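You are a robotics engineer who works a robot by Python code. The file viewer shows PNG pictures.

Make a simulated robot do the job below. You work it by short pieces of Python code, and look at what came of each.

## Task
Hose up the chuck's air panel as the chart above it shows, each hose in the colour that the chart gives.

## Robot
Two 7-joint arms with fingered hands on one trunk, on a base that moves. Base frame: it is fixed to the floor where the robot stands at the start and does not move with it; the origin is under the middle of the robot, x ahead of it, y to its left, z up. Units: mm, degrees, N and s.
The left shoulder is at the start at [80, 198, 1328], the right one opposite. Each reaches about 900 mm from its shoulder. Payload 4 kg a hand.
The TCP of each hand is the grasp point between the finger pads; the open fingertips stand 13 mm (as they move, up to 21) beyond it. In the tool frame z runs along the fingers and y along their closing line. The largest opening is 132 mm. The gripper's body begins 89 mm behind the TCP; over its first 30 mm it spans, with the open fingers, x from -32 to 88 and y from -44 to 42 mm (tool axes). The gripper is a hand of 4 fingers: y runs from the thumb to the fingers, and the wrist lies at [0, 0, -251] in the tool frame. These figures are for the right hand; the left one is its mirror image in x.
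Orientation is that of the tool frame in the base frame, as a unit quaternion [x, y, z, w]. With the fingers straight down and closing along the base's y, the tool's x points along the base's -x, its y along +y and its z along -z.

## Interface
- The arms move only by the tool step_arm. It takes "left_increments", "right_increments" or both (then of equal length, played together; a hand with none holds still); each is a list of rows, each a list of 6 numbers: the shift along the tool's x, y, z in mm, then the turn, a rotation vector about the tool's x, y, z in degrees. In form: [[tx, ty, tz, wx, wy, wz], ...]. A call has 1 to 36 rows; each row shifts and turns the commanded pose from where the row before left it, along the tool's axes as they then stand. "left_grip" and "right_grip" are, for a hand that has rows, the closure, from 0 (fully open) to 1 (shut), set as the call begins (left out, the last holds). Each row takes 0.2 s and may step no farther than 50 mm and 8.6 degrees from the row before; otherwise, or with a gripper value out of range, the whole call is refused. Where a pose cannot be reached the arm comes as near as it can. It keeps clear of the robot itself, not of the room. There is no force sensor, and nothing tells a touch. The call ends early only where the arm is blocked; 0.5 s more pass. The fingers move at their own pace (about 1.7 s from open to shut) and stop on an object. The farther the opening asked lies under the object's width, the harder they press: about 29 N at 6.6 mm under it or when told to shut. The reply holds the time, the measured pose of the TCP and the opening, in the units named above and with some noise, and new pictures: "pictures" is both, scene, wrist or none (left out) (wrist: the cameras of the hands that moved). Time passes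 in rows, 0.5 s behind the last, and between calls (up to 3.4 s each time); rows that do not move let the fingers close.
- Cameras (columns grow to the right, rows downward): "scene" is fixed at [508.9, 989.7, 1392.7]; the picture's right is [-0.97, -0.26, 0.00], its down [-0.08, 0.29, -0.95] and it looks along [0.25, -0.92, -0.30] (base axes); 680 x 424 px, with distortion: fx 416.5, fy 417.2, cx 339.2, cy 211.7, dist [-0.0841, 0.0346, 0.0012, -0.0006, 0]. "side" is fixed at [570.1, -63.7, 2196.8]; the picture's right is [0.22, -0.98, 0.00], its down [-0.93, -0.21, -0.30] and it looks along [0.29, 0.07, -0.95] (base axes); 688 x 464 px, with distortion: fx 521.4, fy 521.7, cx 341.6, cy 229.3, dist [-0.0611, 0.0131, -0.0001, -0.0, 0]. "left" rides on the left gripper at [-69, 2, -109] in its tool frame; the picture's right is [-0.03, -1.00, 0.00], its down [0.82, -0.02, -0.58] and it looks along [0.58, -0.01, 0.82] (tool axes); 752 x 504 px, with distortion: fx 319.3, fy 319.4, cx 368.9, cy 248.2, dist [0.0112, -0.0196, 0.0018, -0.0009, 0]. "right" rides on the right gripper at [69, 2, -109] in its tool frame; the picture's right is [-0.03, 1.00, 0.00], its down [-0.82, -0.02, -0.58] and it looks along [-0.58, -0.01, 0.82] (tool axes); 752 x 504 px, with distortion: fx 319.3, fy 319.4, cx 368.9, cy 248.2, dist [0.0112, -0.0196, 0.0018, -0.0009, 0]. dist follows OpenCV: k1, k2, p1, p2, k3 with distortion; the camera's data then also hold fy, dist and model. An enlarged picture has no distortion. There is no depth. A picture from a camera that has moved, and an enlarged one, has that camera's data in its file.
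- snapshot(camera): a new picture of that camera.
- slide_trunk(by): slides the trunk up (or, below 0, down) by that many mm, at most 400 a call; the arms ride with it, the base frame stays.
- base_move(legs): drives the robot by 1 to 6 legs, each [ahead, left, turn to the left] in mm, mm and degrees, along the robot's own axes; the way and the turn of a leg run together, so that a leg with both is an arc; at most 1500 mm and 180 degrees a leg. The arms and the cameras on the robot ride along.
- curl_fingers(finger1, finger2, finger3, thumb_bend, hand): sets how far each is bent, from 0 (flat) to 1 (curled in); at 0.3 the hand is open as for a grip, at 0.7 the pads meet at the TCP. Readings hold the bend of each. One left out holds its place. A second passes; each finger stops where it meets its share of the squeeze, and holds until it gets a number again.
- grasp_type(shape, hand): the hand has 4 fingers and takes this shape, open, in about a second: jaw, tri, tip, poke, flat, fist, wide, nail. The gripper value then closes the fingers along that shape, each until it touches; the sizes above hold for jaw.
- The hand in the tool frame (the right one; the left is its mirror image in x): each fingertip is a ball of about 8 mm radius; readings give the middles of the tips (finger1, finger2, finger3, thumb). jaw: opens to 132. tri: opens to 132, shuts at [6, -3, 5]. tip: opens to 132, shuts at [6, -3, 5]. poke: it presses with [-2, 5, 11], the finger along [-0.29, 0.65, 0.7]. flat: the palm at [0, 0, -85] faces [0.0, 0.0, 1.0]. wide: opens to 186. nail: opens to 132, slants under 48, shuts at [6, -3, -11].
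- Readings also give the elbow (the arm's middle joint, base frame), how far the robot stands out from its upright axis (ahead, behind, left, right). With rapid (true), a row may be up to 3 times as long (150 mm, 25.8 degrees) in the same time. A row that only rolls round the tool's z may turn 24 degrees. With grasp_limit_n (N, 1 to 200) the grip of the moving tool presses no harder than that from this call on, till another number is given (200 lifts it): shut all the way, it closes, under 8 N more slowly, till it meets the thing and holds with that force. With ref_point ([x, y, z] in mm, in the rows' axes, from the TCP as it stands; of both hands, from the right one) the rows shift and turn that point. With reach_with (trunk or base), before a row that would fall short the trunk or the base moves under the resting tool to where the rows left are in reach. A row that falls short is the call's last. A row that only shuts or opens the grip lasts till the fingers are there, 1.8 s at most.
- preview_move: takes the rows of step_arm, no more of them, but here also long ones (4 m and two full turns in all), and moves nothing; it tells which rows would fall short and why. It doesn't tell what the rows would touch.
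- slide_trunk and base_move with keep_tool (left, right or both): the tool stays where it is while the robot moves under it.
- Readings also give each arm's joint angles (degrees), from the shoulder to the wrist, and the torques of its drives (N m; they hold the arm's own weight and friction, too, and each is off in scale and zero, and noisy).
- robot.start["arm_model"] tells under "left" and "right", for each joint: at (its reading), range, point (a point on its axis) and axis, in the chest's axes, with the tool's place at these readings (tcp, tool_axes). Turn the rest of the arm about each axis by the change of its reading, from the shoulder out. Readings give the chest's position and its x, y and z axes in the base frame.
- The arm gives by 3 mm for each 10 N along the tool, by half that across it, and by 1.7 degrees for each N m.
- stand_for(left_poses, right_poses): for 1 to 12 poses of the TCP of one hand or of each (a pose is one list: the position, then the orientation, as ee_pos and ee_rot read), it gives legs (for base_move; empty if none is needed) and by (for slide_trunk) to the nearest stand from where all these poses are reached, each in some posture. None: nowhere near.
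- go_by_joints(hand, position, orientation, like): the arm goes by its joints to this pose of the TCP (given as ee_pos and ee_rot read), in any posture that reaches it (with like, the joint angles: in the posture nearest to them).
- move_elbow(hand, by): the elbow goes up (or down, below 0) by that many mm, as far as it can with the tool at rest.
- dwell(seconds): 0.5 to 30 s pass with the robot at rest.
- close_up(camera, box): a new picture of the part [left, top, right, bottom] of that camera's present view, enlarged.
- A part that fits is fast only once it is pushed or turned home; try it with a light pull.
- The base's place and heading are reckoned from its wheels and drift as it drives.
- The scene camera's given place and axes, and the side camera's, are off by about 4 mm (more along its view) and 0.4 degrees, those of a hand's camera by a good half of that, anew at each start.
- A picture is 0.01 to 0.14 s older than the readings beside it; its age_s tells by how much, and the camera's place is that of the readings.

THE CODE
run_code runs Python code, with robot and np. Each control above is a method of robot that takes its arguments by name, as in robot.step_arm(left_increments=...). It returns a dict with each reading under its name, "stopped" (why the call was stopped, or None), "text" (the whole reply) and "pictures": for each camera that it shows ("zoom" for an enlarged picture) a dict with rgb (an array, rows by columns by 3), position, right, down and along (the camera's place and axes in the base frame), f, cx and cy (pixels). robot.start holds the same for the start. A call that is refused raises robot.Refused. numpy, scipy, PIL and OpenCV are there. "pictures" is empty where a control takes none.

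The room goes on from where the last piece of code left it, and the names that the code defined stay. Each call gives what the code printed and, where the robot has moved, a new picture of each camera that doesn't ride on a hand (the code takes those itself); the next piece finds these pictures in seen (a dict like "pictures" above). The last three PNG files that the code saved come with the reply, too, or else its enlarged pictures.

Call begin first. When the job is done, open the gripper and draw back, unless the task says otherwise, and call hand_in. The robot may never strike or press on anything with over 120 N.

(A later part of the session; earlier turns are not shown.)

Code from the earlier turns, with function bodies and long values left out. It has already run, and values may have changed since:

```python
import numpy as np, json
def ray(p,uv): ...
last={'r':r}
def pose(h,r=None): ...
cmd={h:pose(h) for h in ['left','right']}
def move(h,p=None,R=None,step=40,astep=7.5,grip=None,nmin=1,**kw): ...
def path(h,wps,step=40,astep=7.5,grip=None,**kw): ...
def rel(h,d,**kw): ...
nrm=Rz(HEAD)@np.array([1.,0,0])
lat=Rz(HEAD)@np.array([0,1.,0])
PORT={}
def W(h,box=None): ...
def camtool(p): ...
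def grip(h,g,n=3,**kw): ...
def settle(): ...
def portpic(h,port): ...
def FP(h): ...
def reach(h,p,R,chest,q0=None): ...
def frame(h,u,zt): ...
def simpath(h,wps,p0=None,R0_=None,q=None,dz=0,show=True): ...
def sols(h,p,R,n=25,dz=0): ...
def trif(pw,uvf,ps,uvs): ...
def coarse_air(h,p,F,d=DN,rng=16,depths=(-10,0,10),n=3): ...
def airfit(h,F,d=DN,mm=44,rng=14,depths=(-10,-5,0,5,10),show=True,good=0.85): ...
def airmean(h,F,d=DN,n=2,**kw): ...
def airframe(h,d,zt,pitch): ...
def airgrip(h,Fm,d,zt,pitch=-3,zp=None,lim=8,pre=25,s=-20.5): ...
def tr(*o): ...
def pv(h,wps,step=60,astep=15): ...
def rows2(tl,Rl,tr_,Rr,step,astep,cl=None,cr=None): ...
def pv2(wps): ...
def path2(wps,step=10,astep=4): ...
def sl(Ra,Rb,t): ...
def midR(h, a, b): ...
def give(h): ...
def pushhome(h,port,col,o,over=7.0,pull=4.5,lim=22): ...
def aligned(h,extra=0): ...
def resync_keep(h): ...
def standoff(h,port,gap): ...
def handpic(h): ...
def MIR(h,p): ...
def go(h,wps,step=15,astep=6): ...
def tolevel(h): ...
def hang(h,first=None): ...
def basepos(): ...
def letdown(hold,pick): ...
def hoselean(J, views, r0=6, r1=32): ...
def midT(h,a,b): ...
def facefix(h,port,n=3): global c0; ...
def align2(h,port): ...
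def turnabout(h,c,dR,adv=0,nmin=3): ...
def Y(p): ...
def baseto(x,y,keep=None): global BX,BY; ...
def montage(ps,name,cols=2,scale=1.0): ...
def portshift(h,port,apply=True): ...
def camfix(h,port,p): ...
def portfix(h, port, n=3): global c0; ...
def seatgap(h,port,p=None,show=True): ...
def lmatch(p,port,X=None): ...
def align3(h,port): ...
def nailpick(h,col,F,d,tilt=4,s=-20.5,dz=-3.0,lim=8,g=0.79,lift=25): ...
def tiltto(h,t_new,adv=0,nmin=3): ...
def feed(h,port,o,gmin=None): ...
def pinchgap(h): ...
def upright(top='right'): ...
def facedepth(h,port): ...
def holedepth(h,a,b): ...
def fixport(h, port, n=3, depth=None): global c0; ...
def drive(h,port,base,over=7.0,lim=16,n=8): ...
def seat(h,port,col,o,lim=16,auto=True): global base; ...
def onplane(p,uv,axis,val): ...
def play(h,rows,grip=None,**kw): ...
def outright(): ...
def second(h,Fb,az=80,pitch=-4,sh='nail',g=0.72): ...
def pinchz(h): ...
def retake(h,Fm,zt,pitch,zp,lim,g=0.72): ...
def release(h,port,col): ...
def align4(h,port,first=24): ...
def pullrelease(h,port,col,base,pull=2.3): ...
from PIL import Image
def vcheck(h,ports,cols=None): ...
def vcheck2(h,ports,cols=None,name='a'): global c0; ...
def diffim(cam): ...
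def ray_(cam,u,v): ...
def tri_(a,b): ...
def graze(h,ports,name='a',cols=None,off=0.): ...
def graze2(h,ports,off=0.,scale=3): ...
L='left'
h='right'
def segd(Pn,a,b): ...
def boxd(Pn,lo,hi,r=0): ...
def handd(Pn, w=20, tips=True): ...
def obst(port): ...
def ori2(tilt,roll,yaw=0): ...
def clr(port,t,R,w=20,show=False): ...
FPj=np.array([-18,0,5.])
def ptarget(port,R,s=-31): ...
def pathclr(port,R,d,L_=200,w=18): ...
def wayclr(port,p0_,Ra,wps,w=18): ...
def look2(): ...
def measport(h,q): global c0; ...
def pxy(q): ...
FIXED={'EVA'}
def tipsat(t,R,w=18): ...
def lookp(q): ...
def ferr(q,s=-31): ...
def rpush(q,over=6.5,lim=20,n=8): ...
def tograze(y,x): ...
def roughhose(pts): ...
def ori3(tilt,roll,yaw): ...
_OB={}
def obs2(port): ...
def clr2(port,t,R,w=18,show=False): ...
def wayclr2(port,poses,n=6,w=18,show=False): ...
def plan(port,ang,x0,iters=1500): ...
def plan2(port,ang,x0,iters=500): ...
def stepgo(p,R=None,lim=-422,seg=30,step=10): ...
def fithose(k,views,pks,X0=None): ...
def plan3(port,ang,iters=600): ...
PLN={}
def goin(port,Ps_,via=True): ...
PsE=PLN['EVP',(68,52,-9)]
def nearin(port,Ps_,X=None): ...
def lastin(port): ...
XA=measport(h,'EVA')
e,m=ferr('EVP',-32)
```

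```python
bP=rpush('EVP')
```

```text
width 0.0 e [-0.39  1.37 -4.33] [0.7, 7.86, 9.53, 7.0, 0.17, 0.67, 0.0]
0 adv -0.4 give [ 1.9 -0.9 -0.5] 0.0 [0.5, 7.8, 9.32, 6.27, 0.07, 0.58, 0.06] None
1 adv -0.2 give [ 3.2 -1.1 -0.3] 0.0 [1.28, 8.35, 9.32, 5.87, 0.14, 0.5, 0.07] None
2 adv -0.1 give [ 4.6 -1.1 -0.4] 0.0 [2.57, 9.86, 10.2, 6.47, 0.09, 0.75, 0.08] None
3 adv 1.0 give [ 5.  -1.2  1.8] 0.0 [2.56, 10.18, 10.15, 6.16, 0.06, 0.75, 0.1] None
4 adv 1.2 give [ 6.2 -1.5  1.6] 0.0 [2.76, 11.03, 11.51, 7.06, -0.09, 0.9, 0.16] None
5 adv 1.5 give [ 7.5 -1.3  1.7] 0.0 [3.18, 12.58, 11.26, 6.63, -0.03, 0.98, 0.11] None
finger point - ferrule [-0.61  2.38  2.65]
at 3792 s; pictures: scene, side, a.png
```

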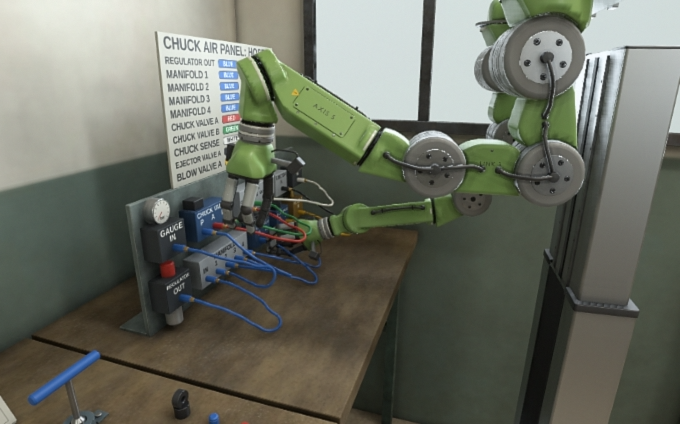

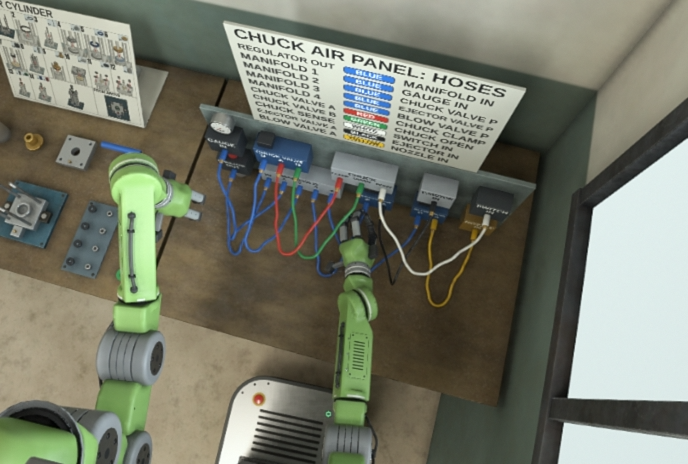

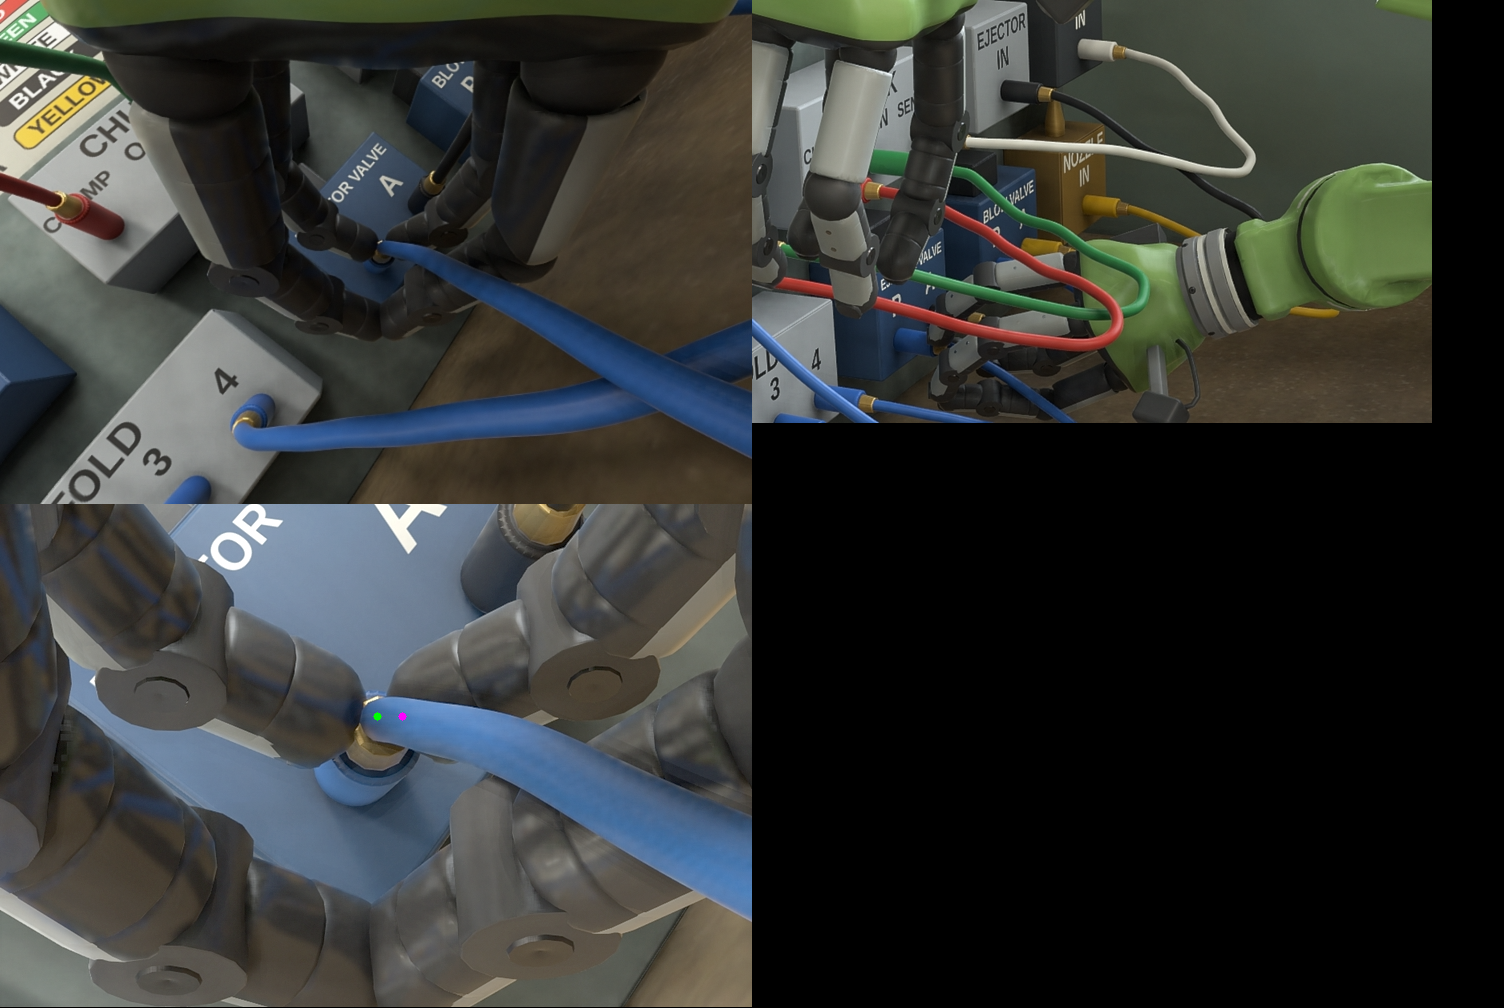

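```python
x0=pose(h)[0].copy()
for k in range(2):
    r=rel(h,1.5*nrm,step=1.5); print('adv %.1f'%((pose(h)[0]-x0)@nrm),np.round(cmd[h][0]-pose(h)[0]-bP,1),r['right_joint torques'])
def goout(port,Ps_,b):
    g=(cmd[h][0]-pose(h)[0]-b)@nrm; rel(h,-(g-3.0)*nrm,step=2)
    grip(h,0.86,5,grasp_limit_n=200); settle()
    t=cmd[h][0].copy(); d1=Ps_[1][0]-Ps_[0][0]
    path(h,[(0.5*(t+Ps_[0][0])+0.4*d1-2*nrm,None,4),(Ps_[1][0],None,4)])
    stepgo(Ps_[2][0],seg=200,step=8); settle(); look2(); Image.open('a.png').save('b.png')
    for p,_ in Ps_[3:]: stepgo(p,seg=200,step=8)
    stepgo(Ps_[-1][0]+[0,0,35],seg=200); settle(); look2()
goout('EVP',PsE,bP)
```

```text
adv -1.0 [10.  -2.3  0.7] [3.87, 13.09, 12.52, 7.32, -0.12, 1.14, 0.17]
CONTACT? [970.  -29.3 948. ] [980.59 -30.01 944.37] [4.34, 14.87, 12.43, 7.18, -0.01, 1.3, 0.12]
Traceback (most recent call last):
  File "code377", line 3, in <module>
    r=rel(h,1.5*nrm,step=1.5); print('adv %.1f'%((pose(h)[0]-x0)@nrm),np.round(cmd[h][0]-pose(h)[0]-bP,1),r['right_joint torques'])
  File "code6", line 52, in rel
    def rel(h,d,**kw): return move(h,cmd[h][0]+np.array(d,float),**kw)
                              ~~~~^^^^^^^^^^^^^^^^^^^^^^^^^^^^^^^^^^^^
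  File "code6", line 45, in move
    return play(h,rows_to(p0,Ra,p1,Rb,step,astep,nmin),grip,**kw)
  File "code271", line 12, in play
    print('CONTACT?',p,c,r[h+'_joint torques']); p_=p.copy(); rd(robot.step_arm(**{h+'_increments':rows_to(c,Rc,p_,R,20,5)})); cmd[h]=(p_,R); raise RuntimeError('pose not reached; eased off')
                                                                                                                                              ^^^^^^^^^^^^^^^^^^^^^^^^^^^^^^^^^^^^^^^^^^^^^^^^^
RuntimeError: pose not reached; eased off
at 3793 s; pictures: scene, side
```

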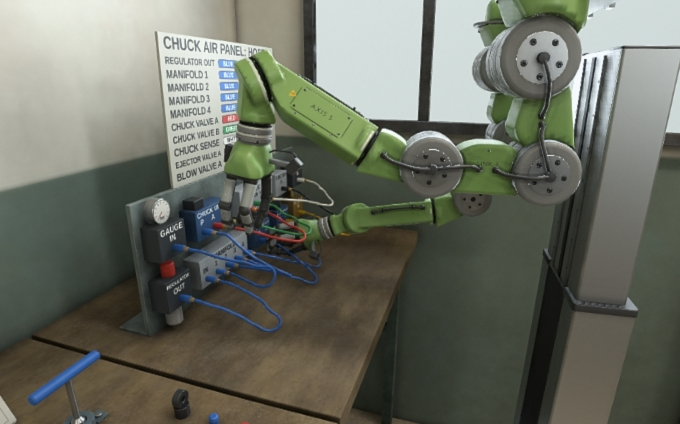

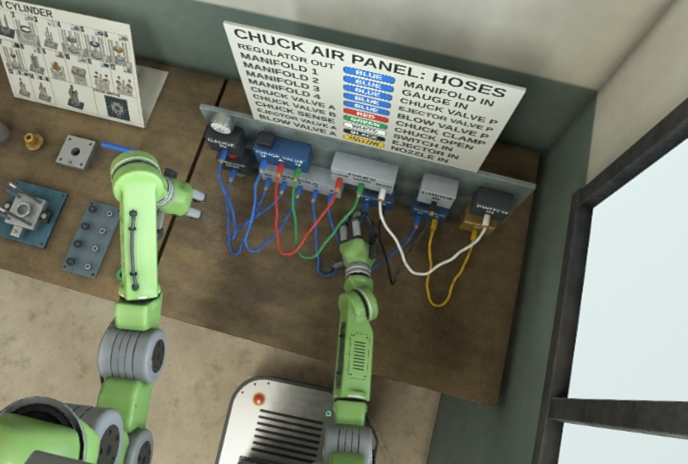

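```python
print(cmd[h][0]-pose(h)[0],last['r']['right_joint torques'])
r=move(h,cmd[h][0]+7.5*nrm+[0,0,-2],PsE[0][1],step=2); print(cmd[h][0]-pose(h)[0],r['right_joint torques'])
def goout(port,Ps_,b):
    g=(cmd[h][0]-pose(h)[0]-b)@nrm; rel(h,-(g-3.0)*nrm,step=2)
    grip(h,0.86,5,grasp_limit_n=200); settle()
    t=cmd[h][0].copy(); d1=Ps_[1][0]-Ps_[0][0]
    path(h,[(0.5*(t+Ps_[0][0])+0.4*d1-2*nrm,None,4),(Ps_[1][0],None,4)])
    stepgo(Ps_[2][0],seg=200,step=8); settle(); look2(); Image.open('a.png').save('b.png')
    for p,_ in Ps_[3:]: stepgo(p,seg=200,step=8)
    stepgo(Ps_[-1][0]+[0,0,35],seg=200); settle(); look2()
goout('EVP',PsE,bP)
```

```text
[ 0.   2.  -1.1] [1.97, 10.5, 10.79, 6.92, 0.03, 0.95, 0.08]
[ 7.19  1.24 -3.6 ] [1.92, 13.14, 11.98, 7.4, -0.04, 1.14, 0.13]
[916. -49. 946.] elbow [384.3, -110.3, 1111.5] out -185 [-3.6, -23.9, 29.8, 76.6, 29.7, -16.2, -56.9]
[901. -50. 969.] elbow [368.1, -110.6, 1116.5] out -185 [-3.6, -29.5, 33.9, 81.1, 26.1, -19.5, -51.5]
[ 884.  -53. 1039.] elbow [339.0, -109.8, 1129.6] out -185 [-3.0, -38.8, 42.9, 91.9, 22.7, -31.2, -41.5]
[ 873.  -56. 1079.] elbow [333.8, -112.3, 1140.2] out -185 [-2.1, -42.9, 47.1, 97.4, 23.6, -38.0, -38.5]
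[ 873.  -56. 1114.] elbow [337.7, -112.0, 1145.0] out -185 [-2.2, -44.7, 51.2, 100.7, 23.6, -44.3, -34.6]
at 3808 s; pictures: scene, side, b.png, a.png
```

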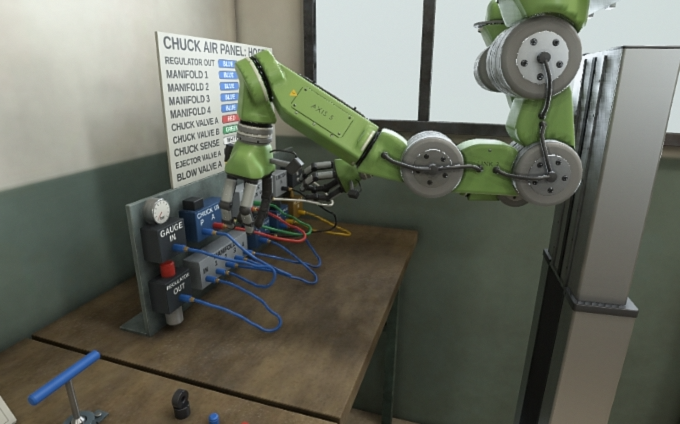

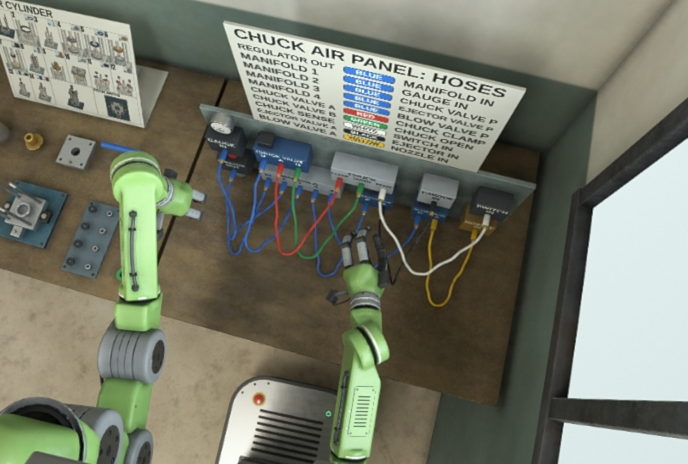

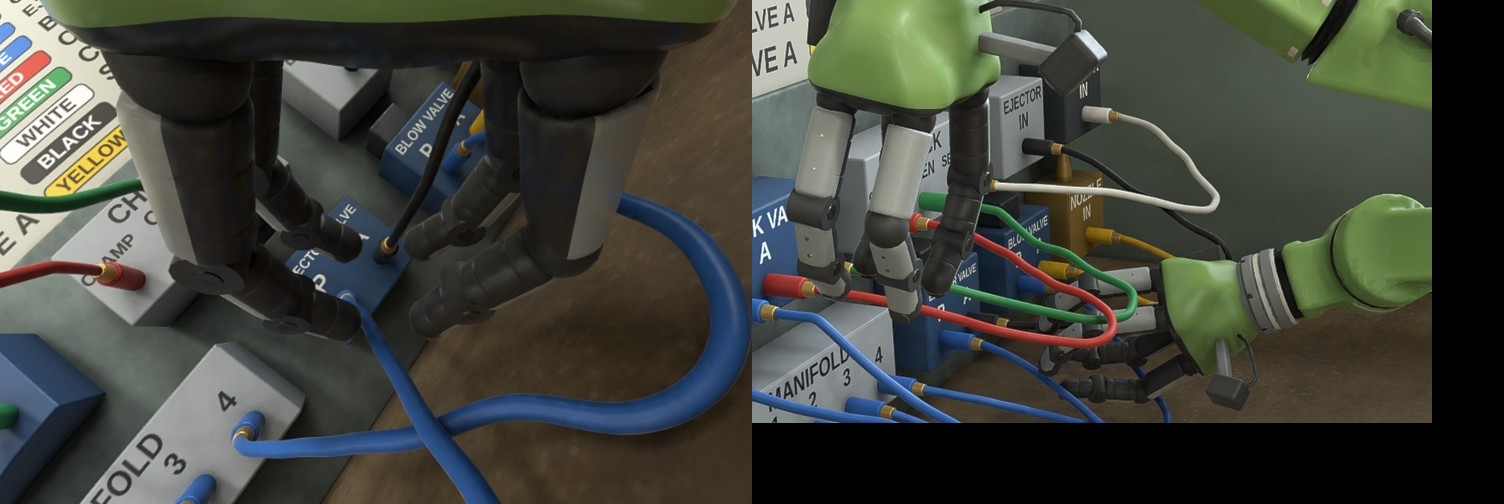

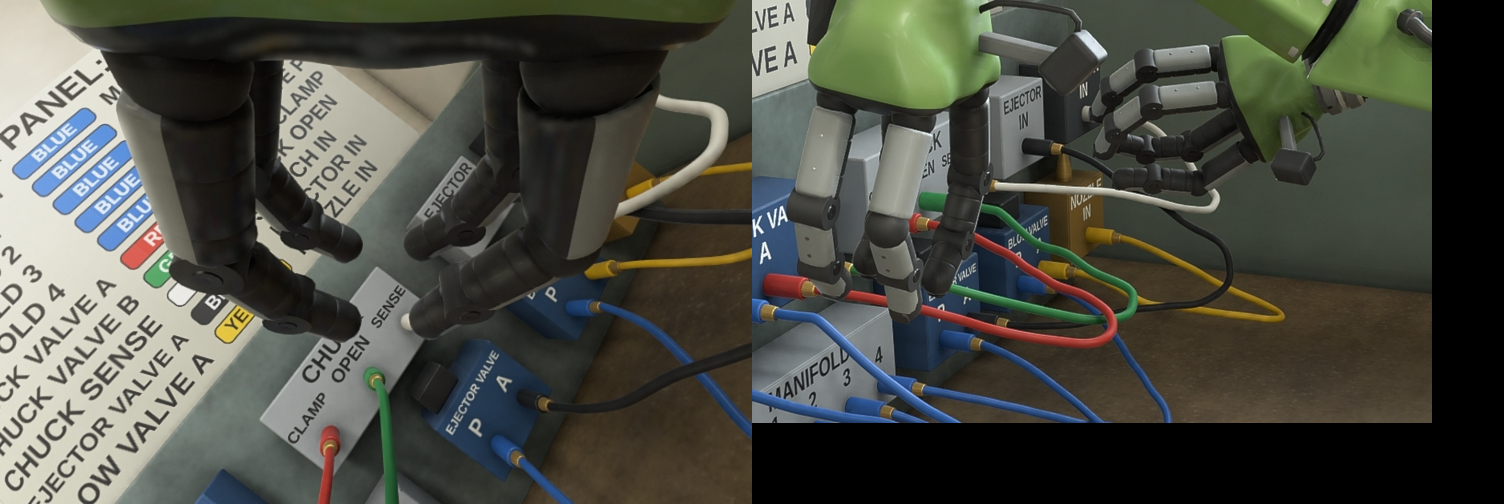

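```python
Ps4=PLN['M4',(52,68,-4)]
goin('M4',Ps4,via=False); X4=measport(h,'M4'); X3=measport(h,'M3'); lookp('M4')
```

```text
way [(50.2, 'green', 'fing'), (29.8, 'green', 'fing'), (8.3, 'green', 'fing'), (11.0, 'green', 'fing'), (8.3, 'b3', 'fing'), (1.8, 'b4', 'fing'), (1.8, 'b4', 'fing')]
NOTE ["stopped in row 6 (right hand): the arm was blocked (arm near the robot's body); the commanded pose is now the measured one"]
Traceback (most recent call last):
  File "code362", line 5, in stepgo
    r=go(h,[(p0_+(p-p0_)*u,s(u).as_matrix())],step=step,astep=5)
  File "code187", line 6, in go
    return path(h,wps,step=step,astep=astep)
  File "code6", line 51, in path
    cmd[h]=(p0,Ra); return play(h,rows,grip,**kw)
                           ~~~~^^^^^^^^^^^^^^^^^^
  File "code271", line 9, in play
    sync(h); raise RuntimeError('move ended early: %s'%r['stopped'])
             ^^^^^^^^^^^^^^^^^^^^^^^^^^^^^^^^^^^^^^^^^^^^^^^^^^^^^^^
RuntimeError: move ended early: stopped in row 6 (right hand): the arm was blocked (arm near the robot's body); the commanded pose is now the measured one
at 3810 s; pictures: scene, side
```

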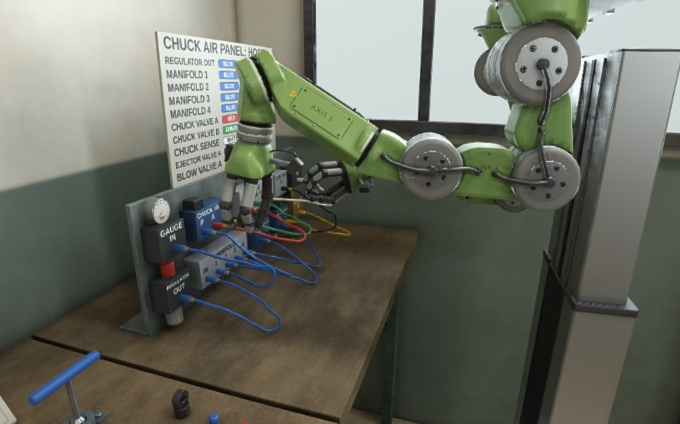

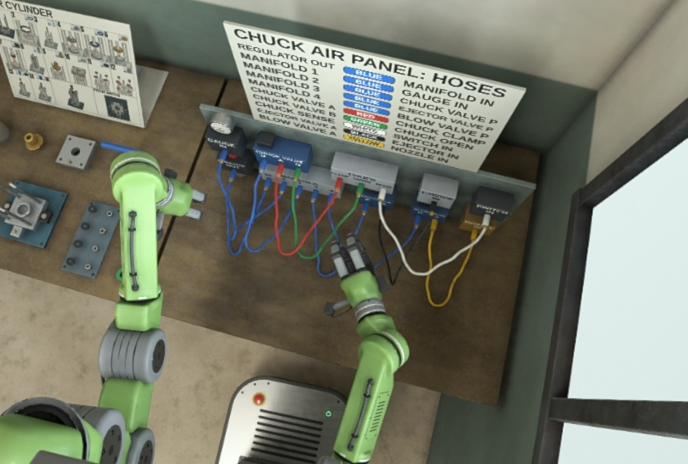

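```python
print(pose(h)[0],last['r']['right_elbow'])
baseto(250,90)
print(cmd[h][0],cmd[L][0])
goin('M4',Ps4,via=False); X4=measport(h,'M4'); X3=measport(h,'M3'); lookp('M4')
```

```text
[ 848.6  -26.5 1120.4] [334.8, -100.6, 1134.8]
base [248.8  92.5   0.3] None
[ 779.1  -23.4 1120.6] [ 788.9  333.6 1148.1]
way [(50.2, 'green', 'fing'), (29.8, 'green', 'fing'), (8.3, 'green', 'fing'), (11.0, 'green', 'fing'), (8.3, 'b3', 'fing'), (1.8, 'b4', 'fing'), (1.8, 'b4', 'fing')]
[ 843.  -14. 1118.] elbow [334.3, -110.4, 1131.3] out -200 [6.7, -29.7, 48.2, 88.9, 66.5, -59.4, -49.7]
[ 843.  -14. 1083.] elbow [330.7, -109.4, 1122.9] out -202 [6.7, -28.1, 43.5, 86.5, 69.1, -55.4, -56.7]
[ 856.  -10. 1023.] elbow [342.4, -106.8, 1114.6] out -198 [5.6, -21.5, 35.1, 79.3, 74.1, -48.6, -68.8]
[869. -11. 991.] elbow [359.2, -111.3, 1114.0] out -200 [5.6, -15.8, 29.8, 73.9, 78.7, -45.9, -76.5]
[925.  28. 971.] elbow [416.0, -107.0, 1113.0] out -182 [-0.8, -1.9, 23.1, 62.0, 79.5, -36.9, -82.4]
err [ 2.37 -1.11 -0.42]
M4 [1019.05   46.15  955.85] vs [1019.05   46.15  955.85] [0.64, 0.64]
M3 [1021.09   88.06  955.85] vs [1021.09   88.06  955.85] [0.19, 0.19]
finger point - ferrule [-49.16 -30.82  17.69]
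at 3822 s; pictures: scene, side, a.png
```

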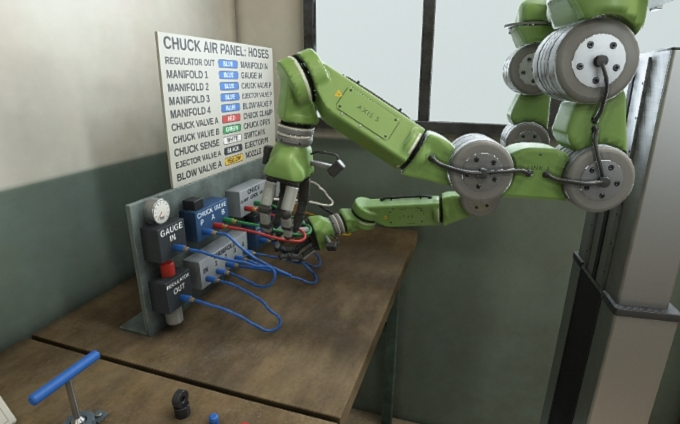

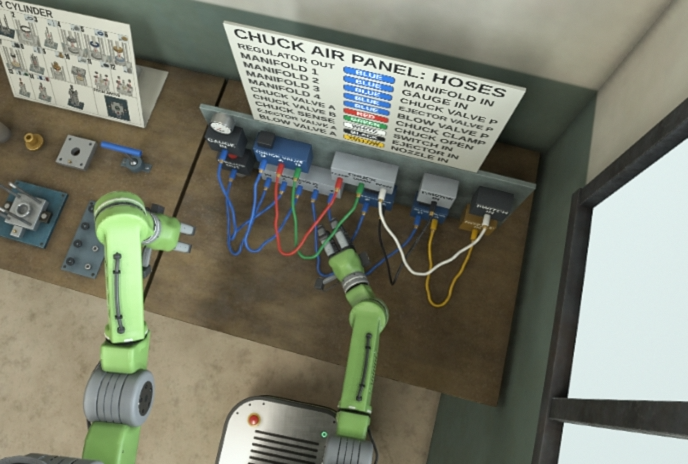

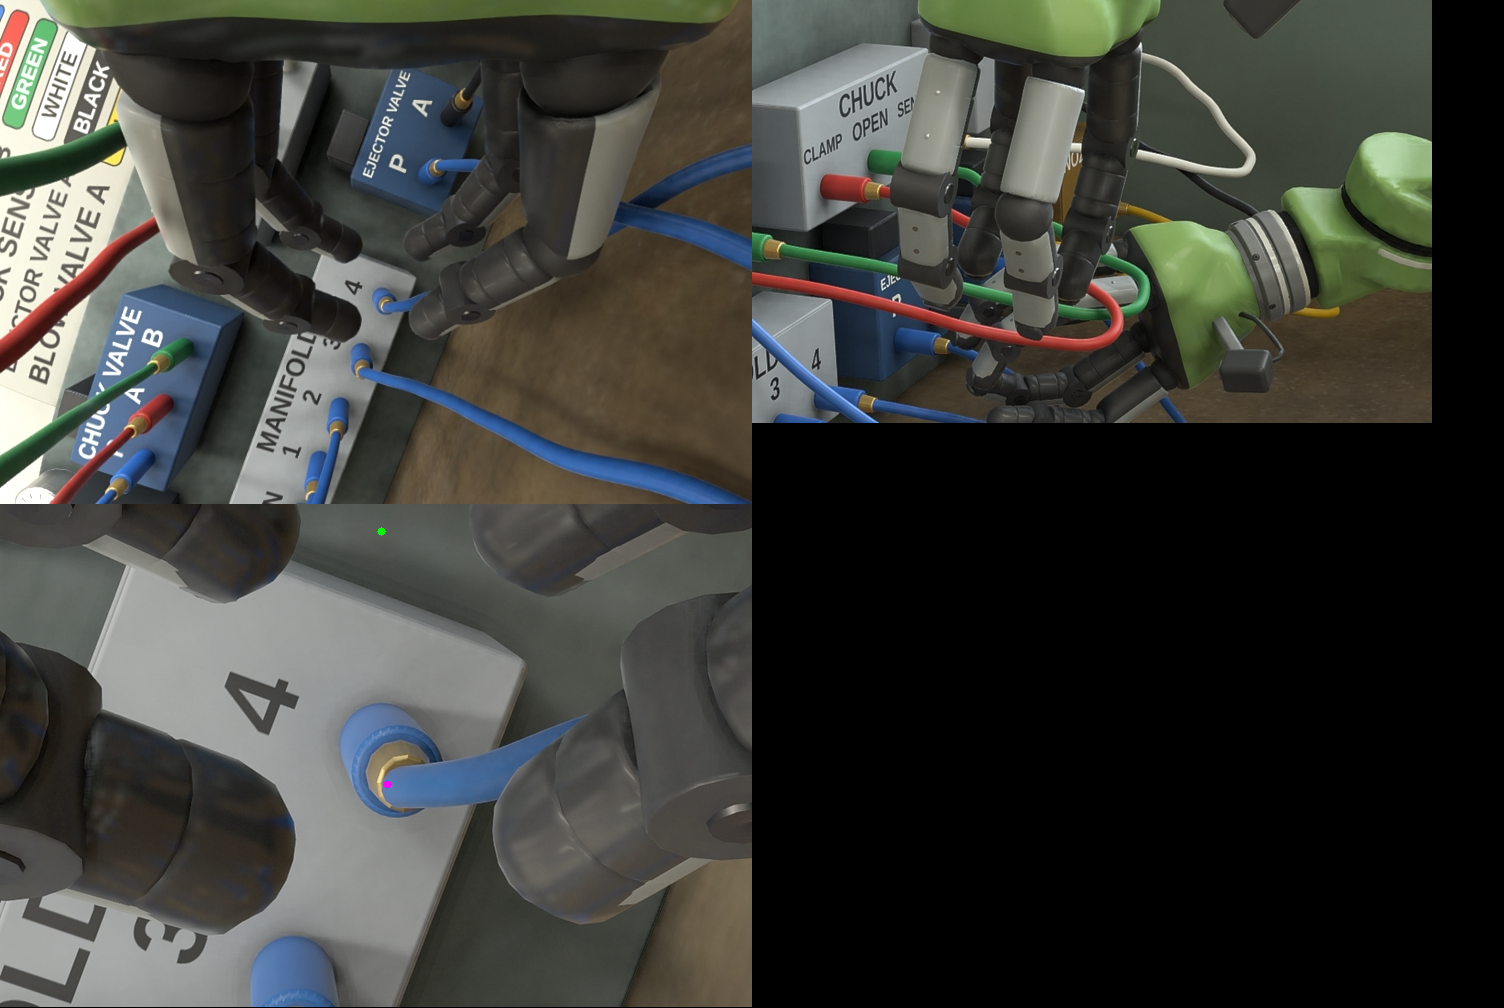

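```python
measport(h,'EVP'); measport(h,'M2')
nearin('M4',Ps4,[1018.,46.3,954.5])
```

```text
EVP [1013.71  -45.98  954.59] vs [1010.49  -46.95  954.47] [0.98, 0.98]
M2 [1027.28  129.44  954.43] vs [1023.13  130.03  955.85] [0.98, 0.98]
[-2.51  1.96  0.1 ]
M4 [1018.    46.3  954.5] vs [1018.    46.3  954.5] [0.36, 0.36]
(array([ 5.91,  7.21, -2.05]), np.float32(0.3455807))
finger point - ferrule [-6.9  -7.16  2.05]
at 3825 s; pictures: scene, side, a.png
```

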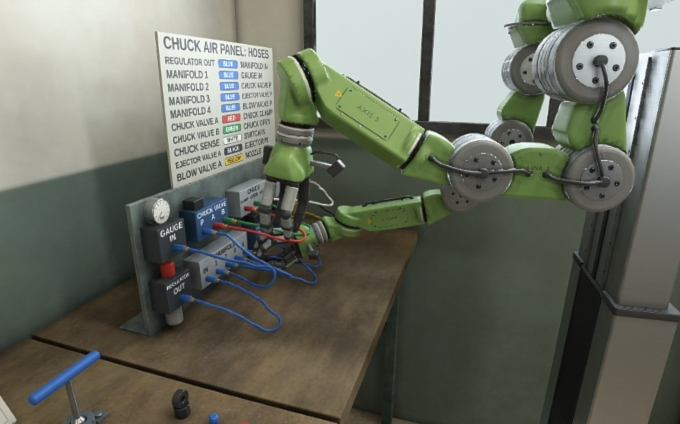

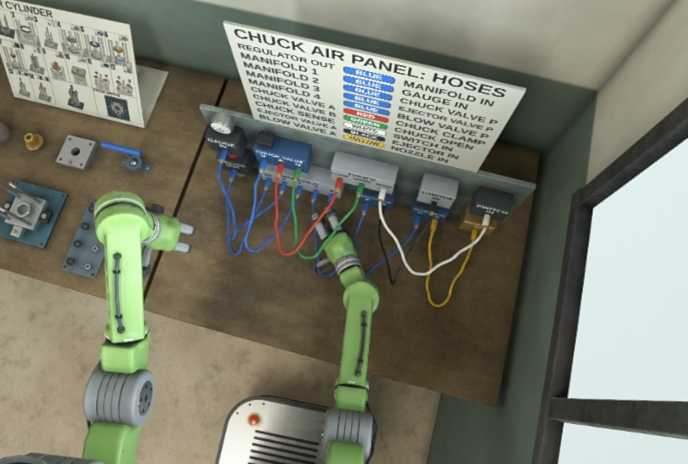

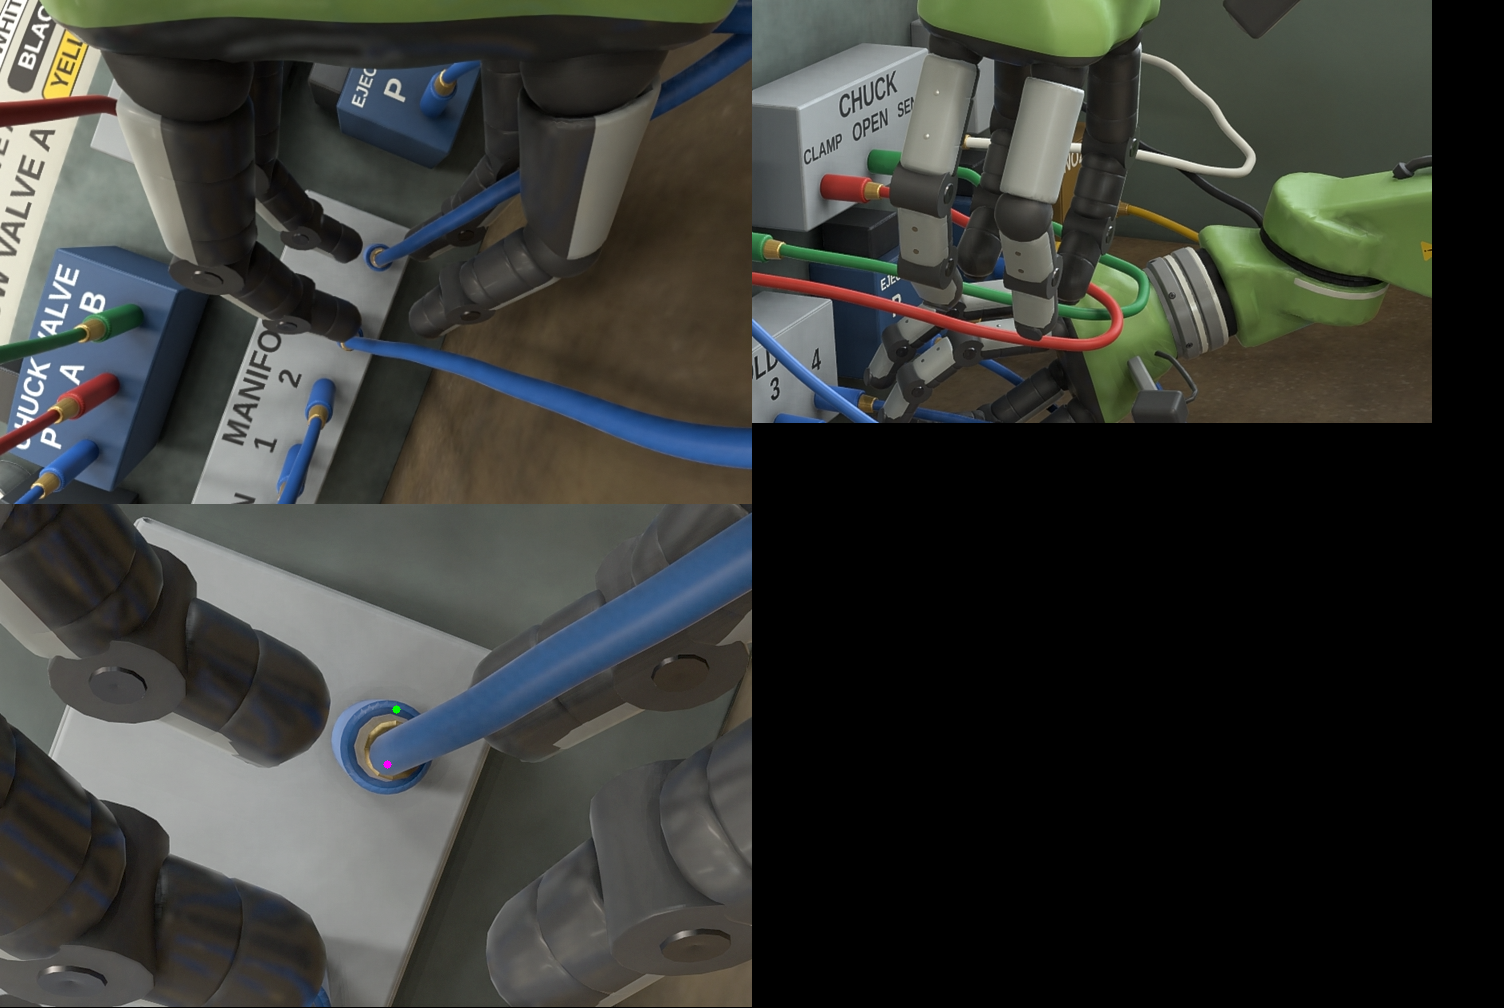

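```python
def setfrom(port,uv,depthx=None):
    p=portpic(h,port); o_,d=ray(p,(p['rgb'].shape[1]-1-uv[0],p['rgb'].shape[0]-1-uv[1])); X=PORT[port].copy()
    if depthx is not None: X=X+(depthx-X[0])*nrm
    k=((X-30.7*nrm-o_)@nrm)/(d@nrm); PORT[port]=o_+k*d+30.7*nrm; print(PORT[port])
def ferr0(q,s=-32):
    tt,Rt=camtool(W(h)); return PORT[q]+s*nrm-(tt+Rt@FPj)
setfrom('M4',(391,246),1019.)
e=ferr0('M4'); print(e); rel(h,e,step=3); settle(); print(ferr0('M4')); lookp('M4')
```

```text
[1018.9    44.28  954.45]
[ 6.81  5.19 -2.1 ]
[ 0.64 -1.08  0.84]
finger point - ferrule [-1.64  1.13 -0.84]
at 3827 s; pictures: scene, side, a.png
```

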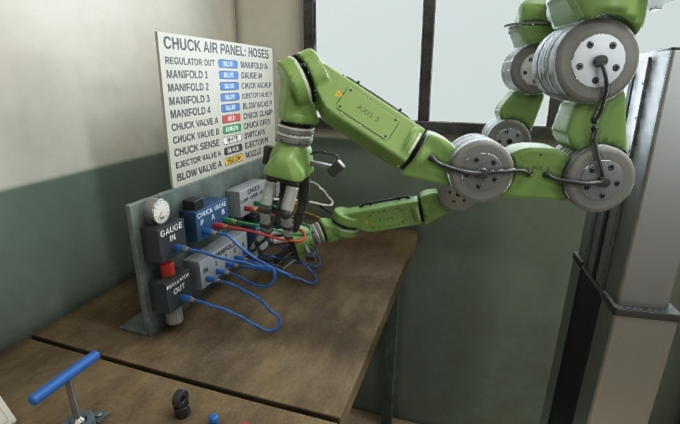

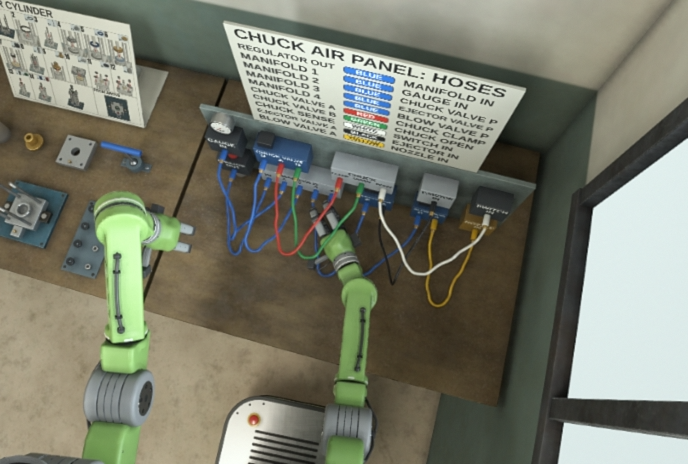

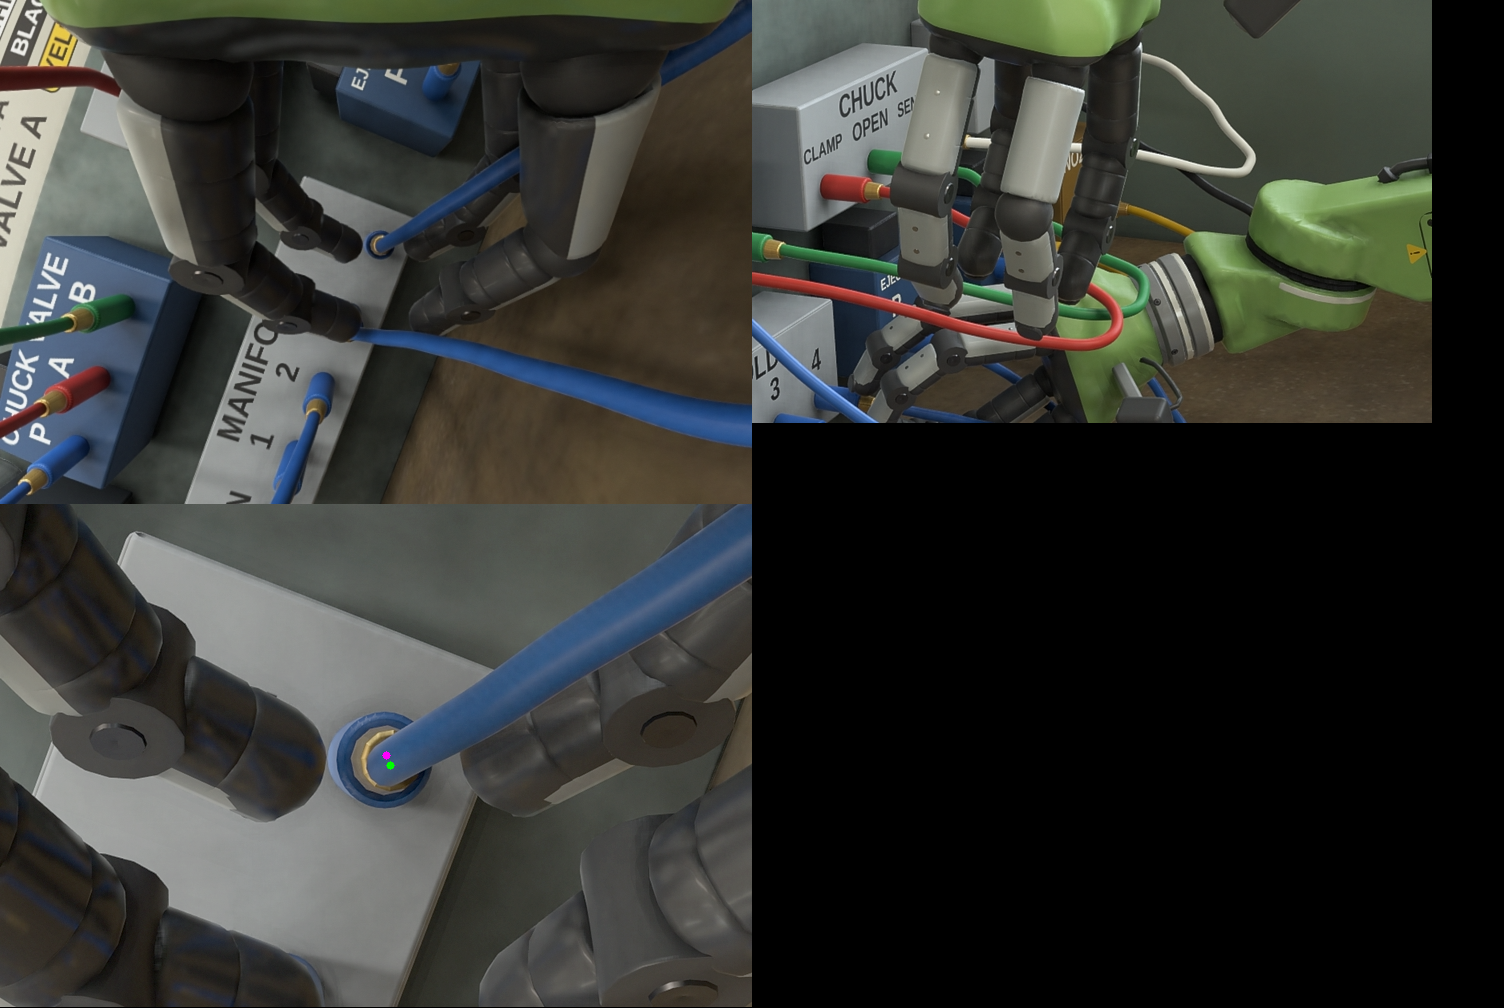

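```python
b4_=rpush('M4',over=7.0,n=9)
```

```text
width 0.1 e [ 0.87 -0.56 -0.93] [0.9, 13.45, 10.87, 7.05, 0.4, 0.2, 0.03]
0 adv 0.1 give [ 1.3 -1.5 -0.2] 0.1 [1.67, 14.23, 10.68, 6.62, 0.44, 0.55, 0.01] None
1 adv 0.4 give [ 2.5 -1.5 -0.2] 0.1 [2.25, 15.62, 11.29, 6.91, 0.47, 0.87, 0.02] None
2 adv 1.4 give [ 3.  -1.3  2.5] 0.1 [2.42, 16.83, 12.0, 7.44, 0.51, 1.2, 0.04] None
3 adv 1.8 give [ 4.1 -1.4  2.7] 0.1 [3.42, 18.14, 12.64, 7.76, 0.57, 1.65, 0.07] None
4 adv 2.1 give [ 5.4 -1.3  1.6] 0.1 [4.26, 18.32, 13.47, 8.41, 0.42, 2.01, 0.16] None
5 adv 2.1 give [ 6.9 -1.3  1.5] 0.1 [3.82, 19.21, 14.03, 8.37, 0.55, 2.17, 0.11] None
6 adv 2.4 give [ 8.  -1.6  1.5] 0.1 [5.04, 20.82, 14.15, 8.85, 0.66, 2.62, 0.08] None
finger point - ferrule [ 0.24  1.41 -0.45]
at 3833 s; pictures: scene, side, a.png
```

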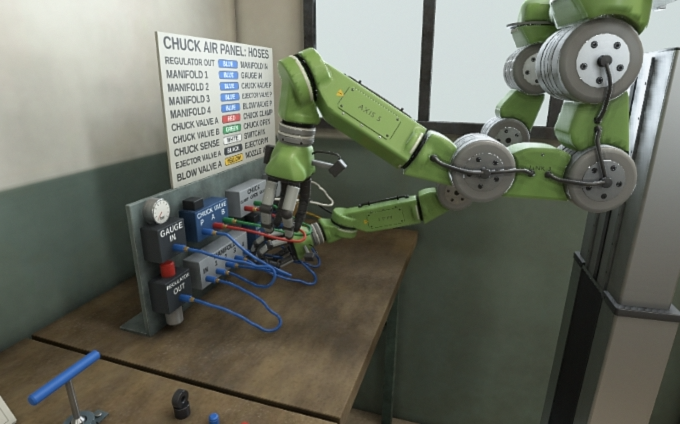

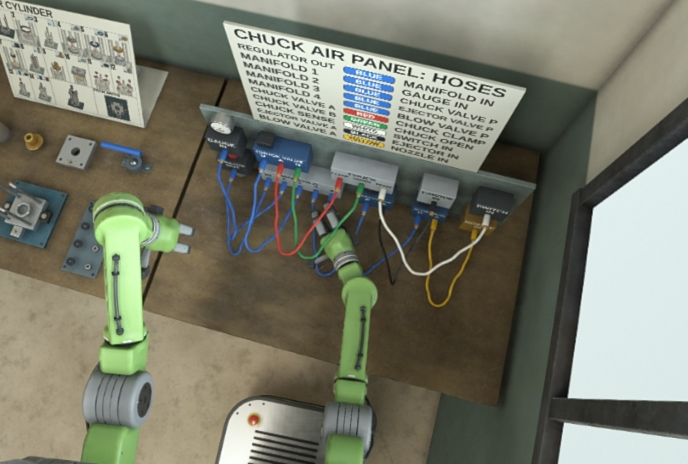

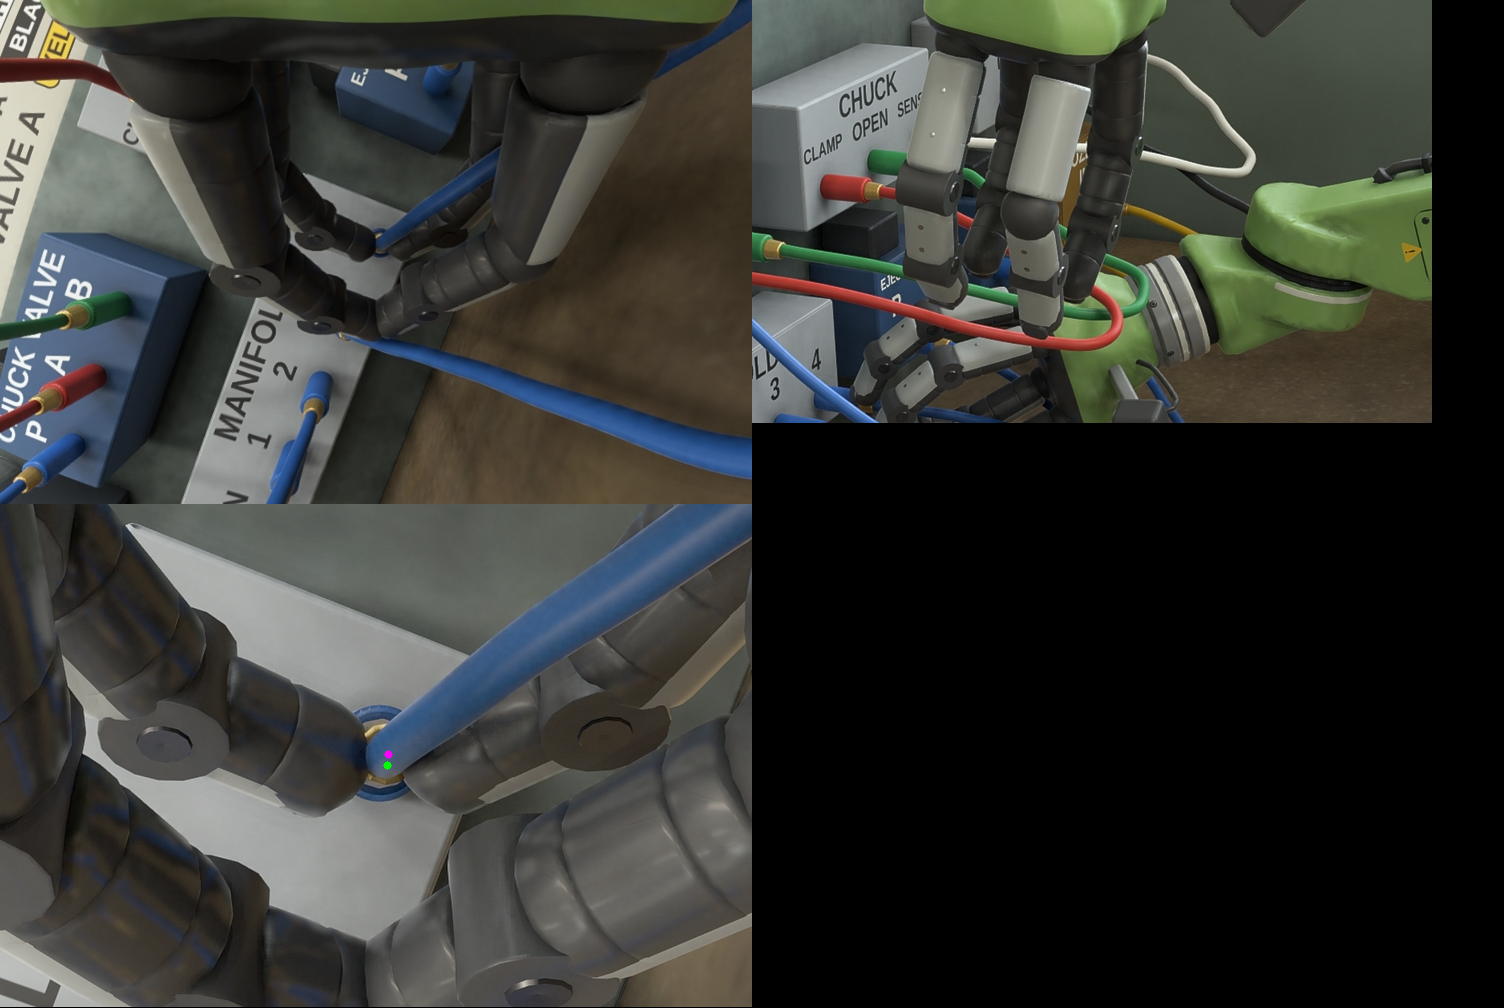

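```python
goout('M4',Ps4,b4_)
```

```text
[925.  28. 971.] elbow [420.9, -103.8, 1113.6] out -182 [-1.0, -1.5, 22.1, 62.7, 79.1, -36.7, -82.1]
[869. -11. 991.] elbow [363.5, -112.8, 1109.7] out -198 [5.5, -14.8, 27.9, 74.2, 79.1, -45.6, -77.3]
[ 856.  -10. 1023.] elbow [344.7, -110.5, 1116.7] out -198 [5.5, -20.5, 32.9, 80.1, 74.2, -48.2, -69.2]
[ 843.  -14. 1083.] elbow [326.7, -108.2, 1126.4] out -200 [6.4, -26.7, 40.9, 87.8, 68.7, -55.0, -56.6]
[ 843.  -14. 1118.] elbow [333.9, -108.2, 1134.8] out -200 [6.5, -28.0, 45.1, 90.3, 66.3, -59.2, -49.7]
at 3847 s; pictures: scene, side, b.png, a.png
```

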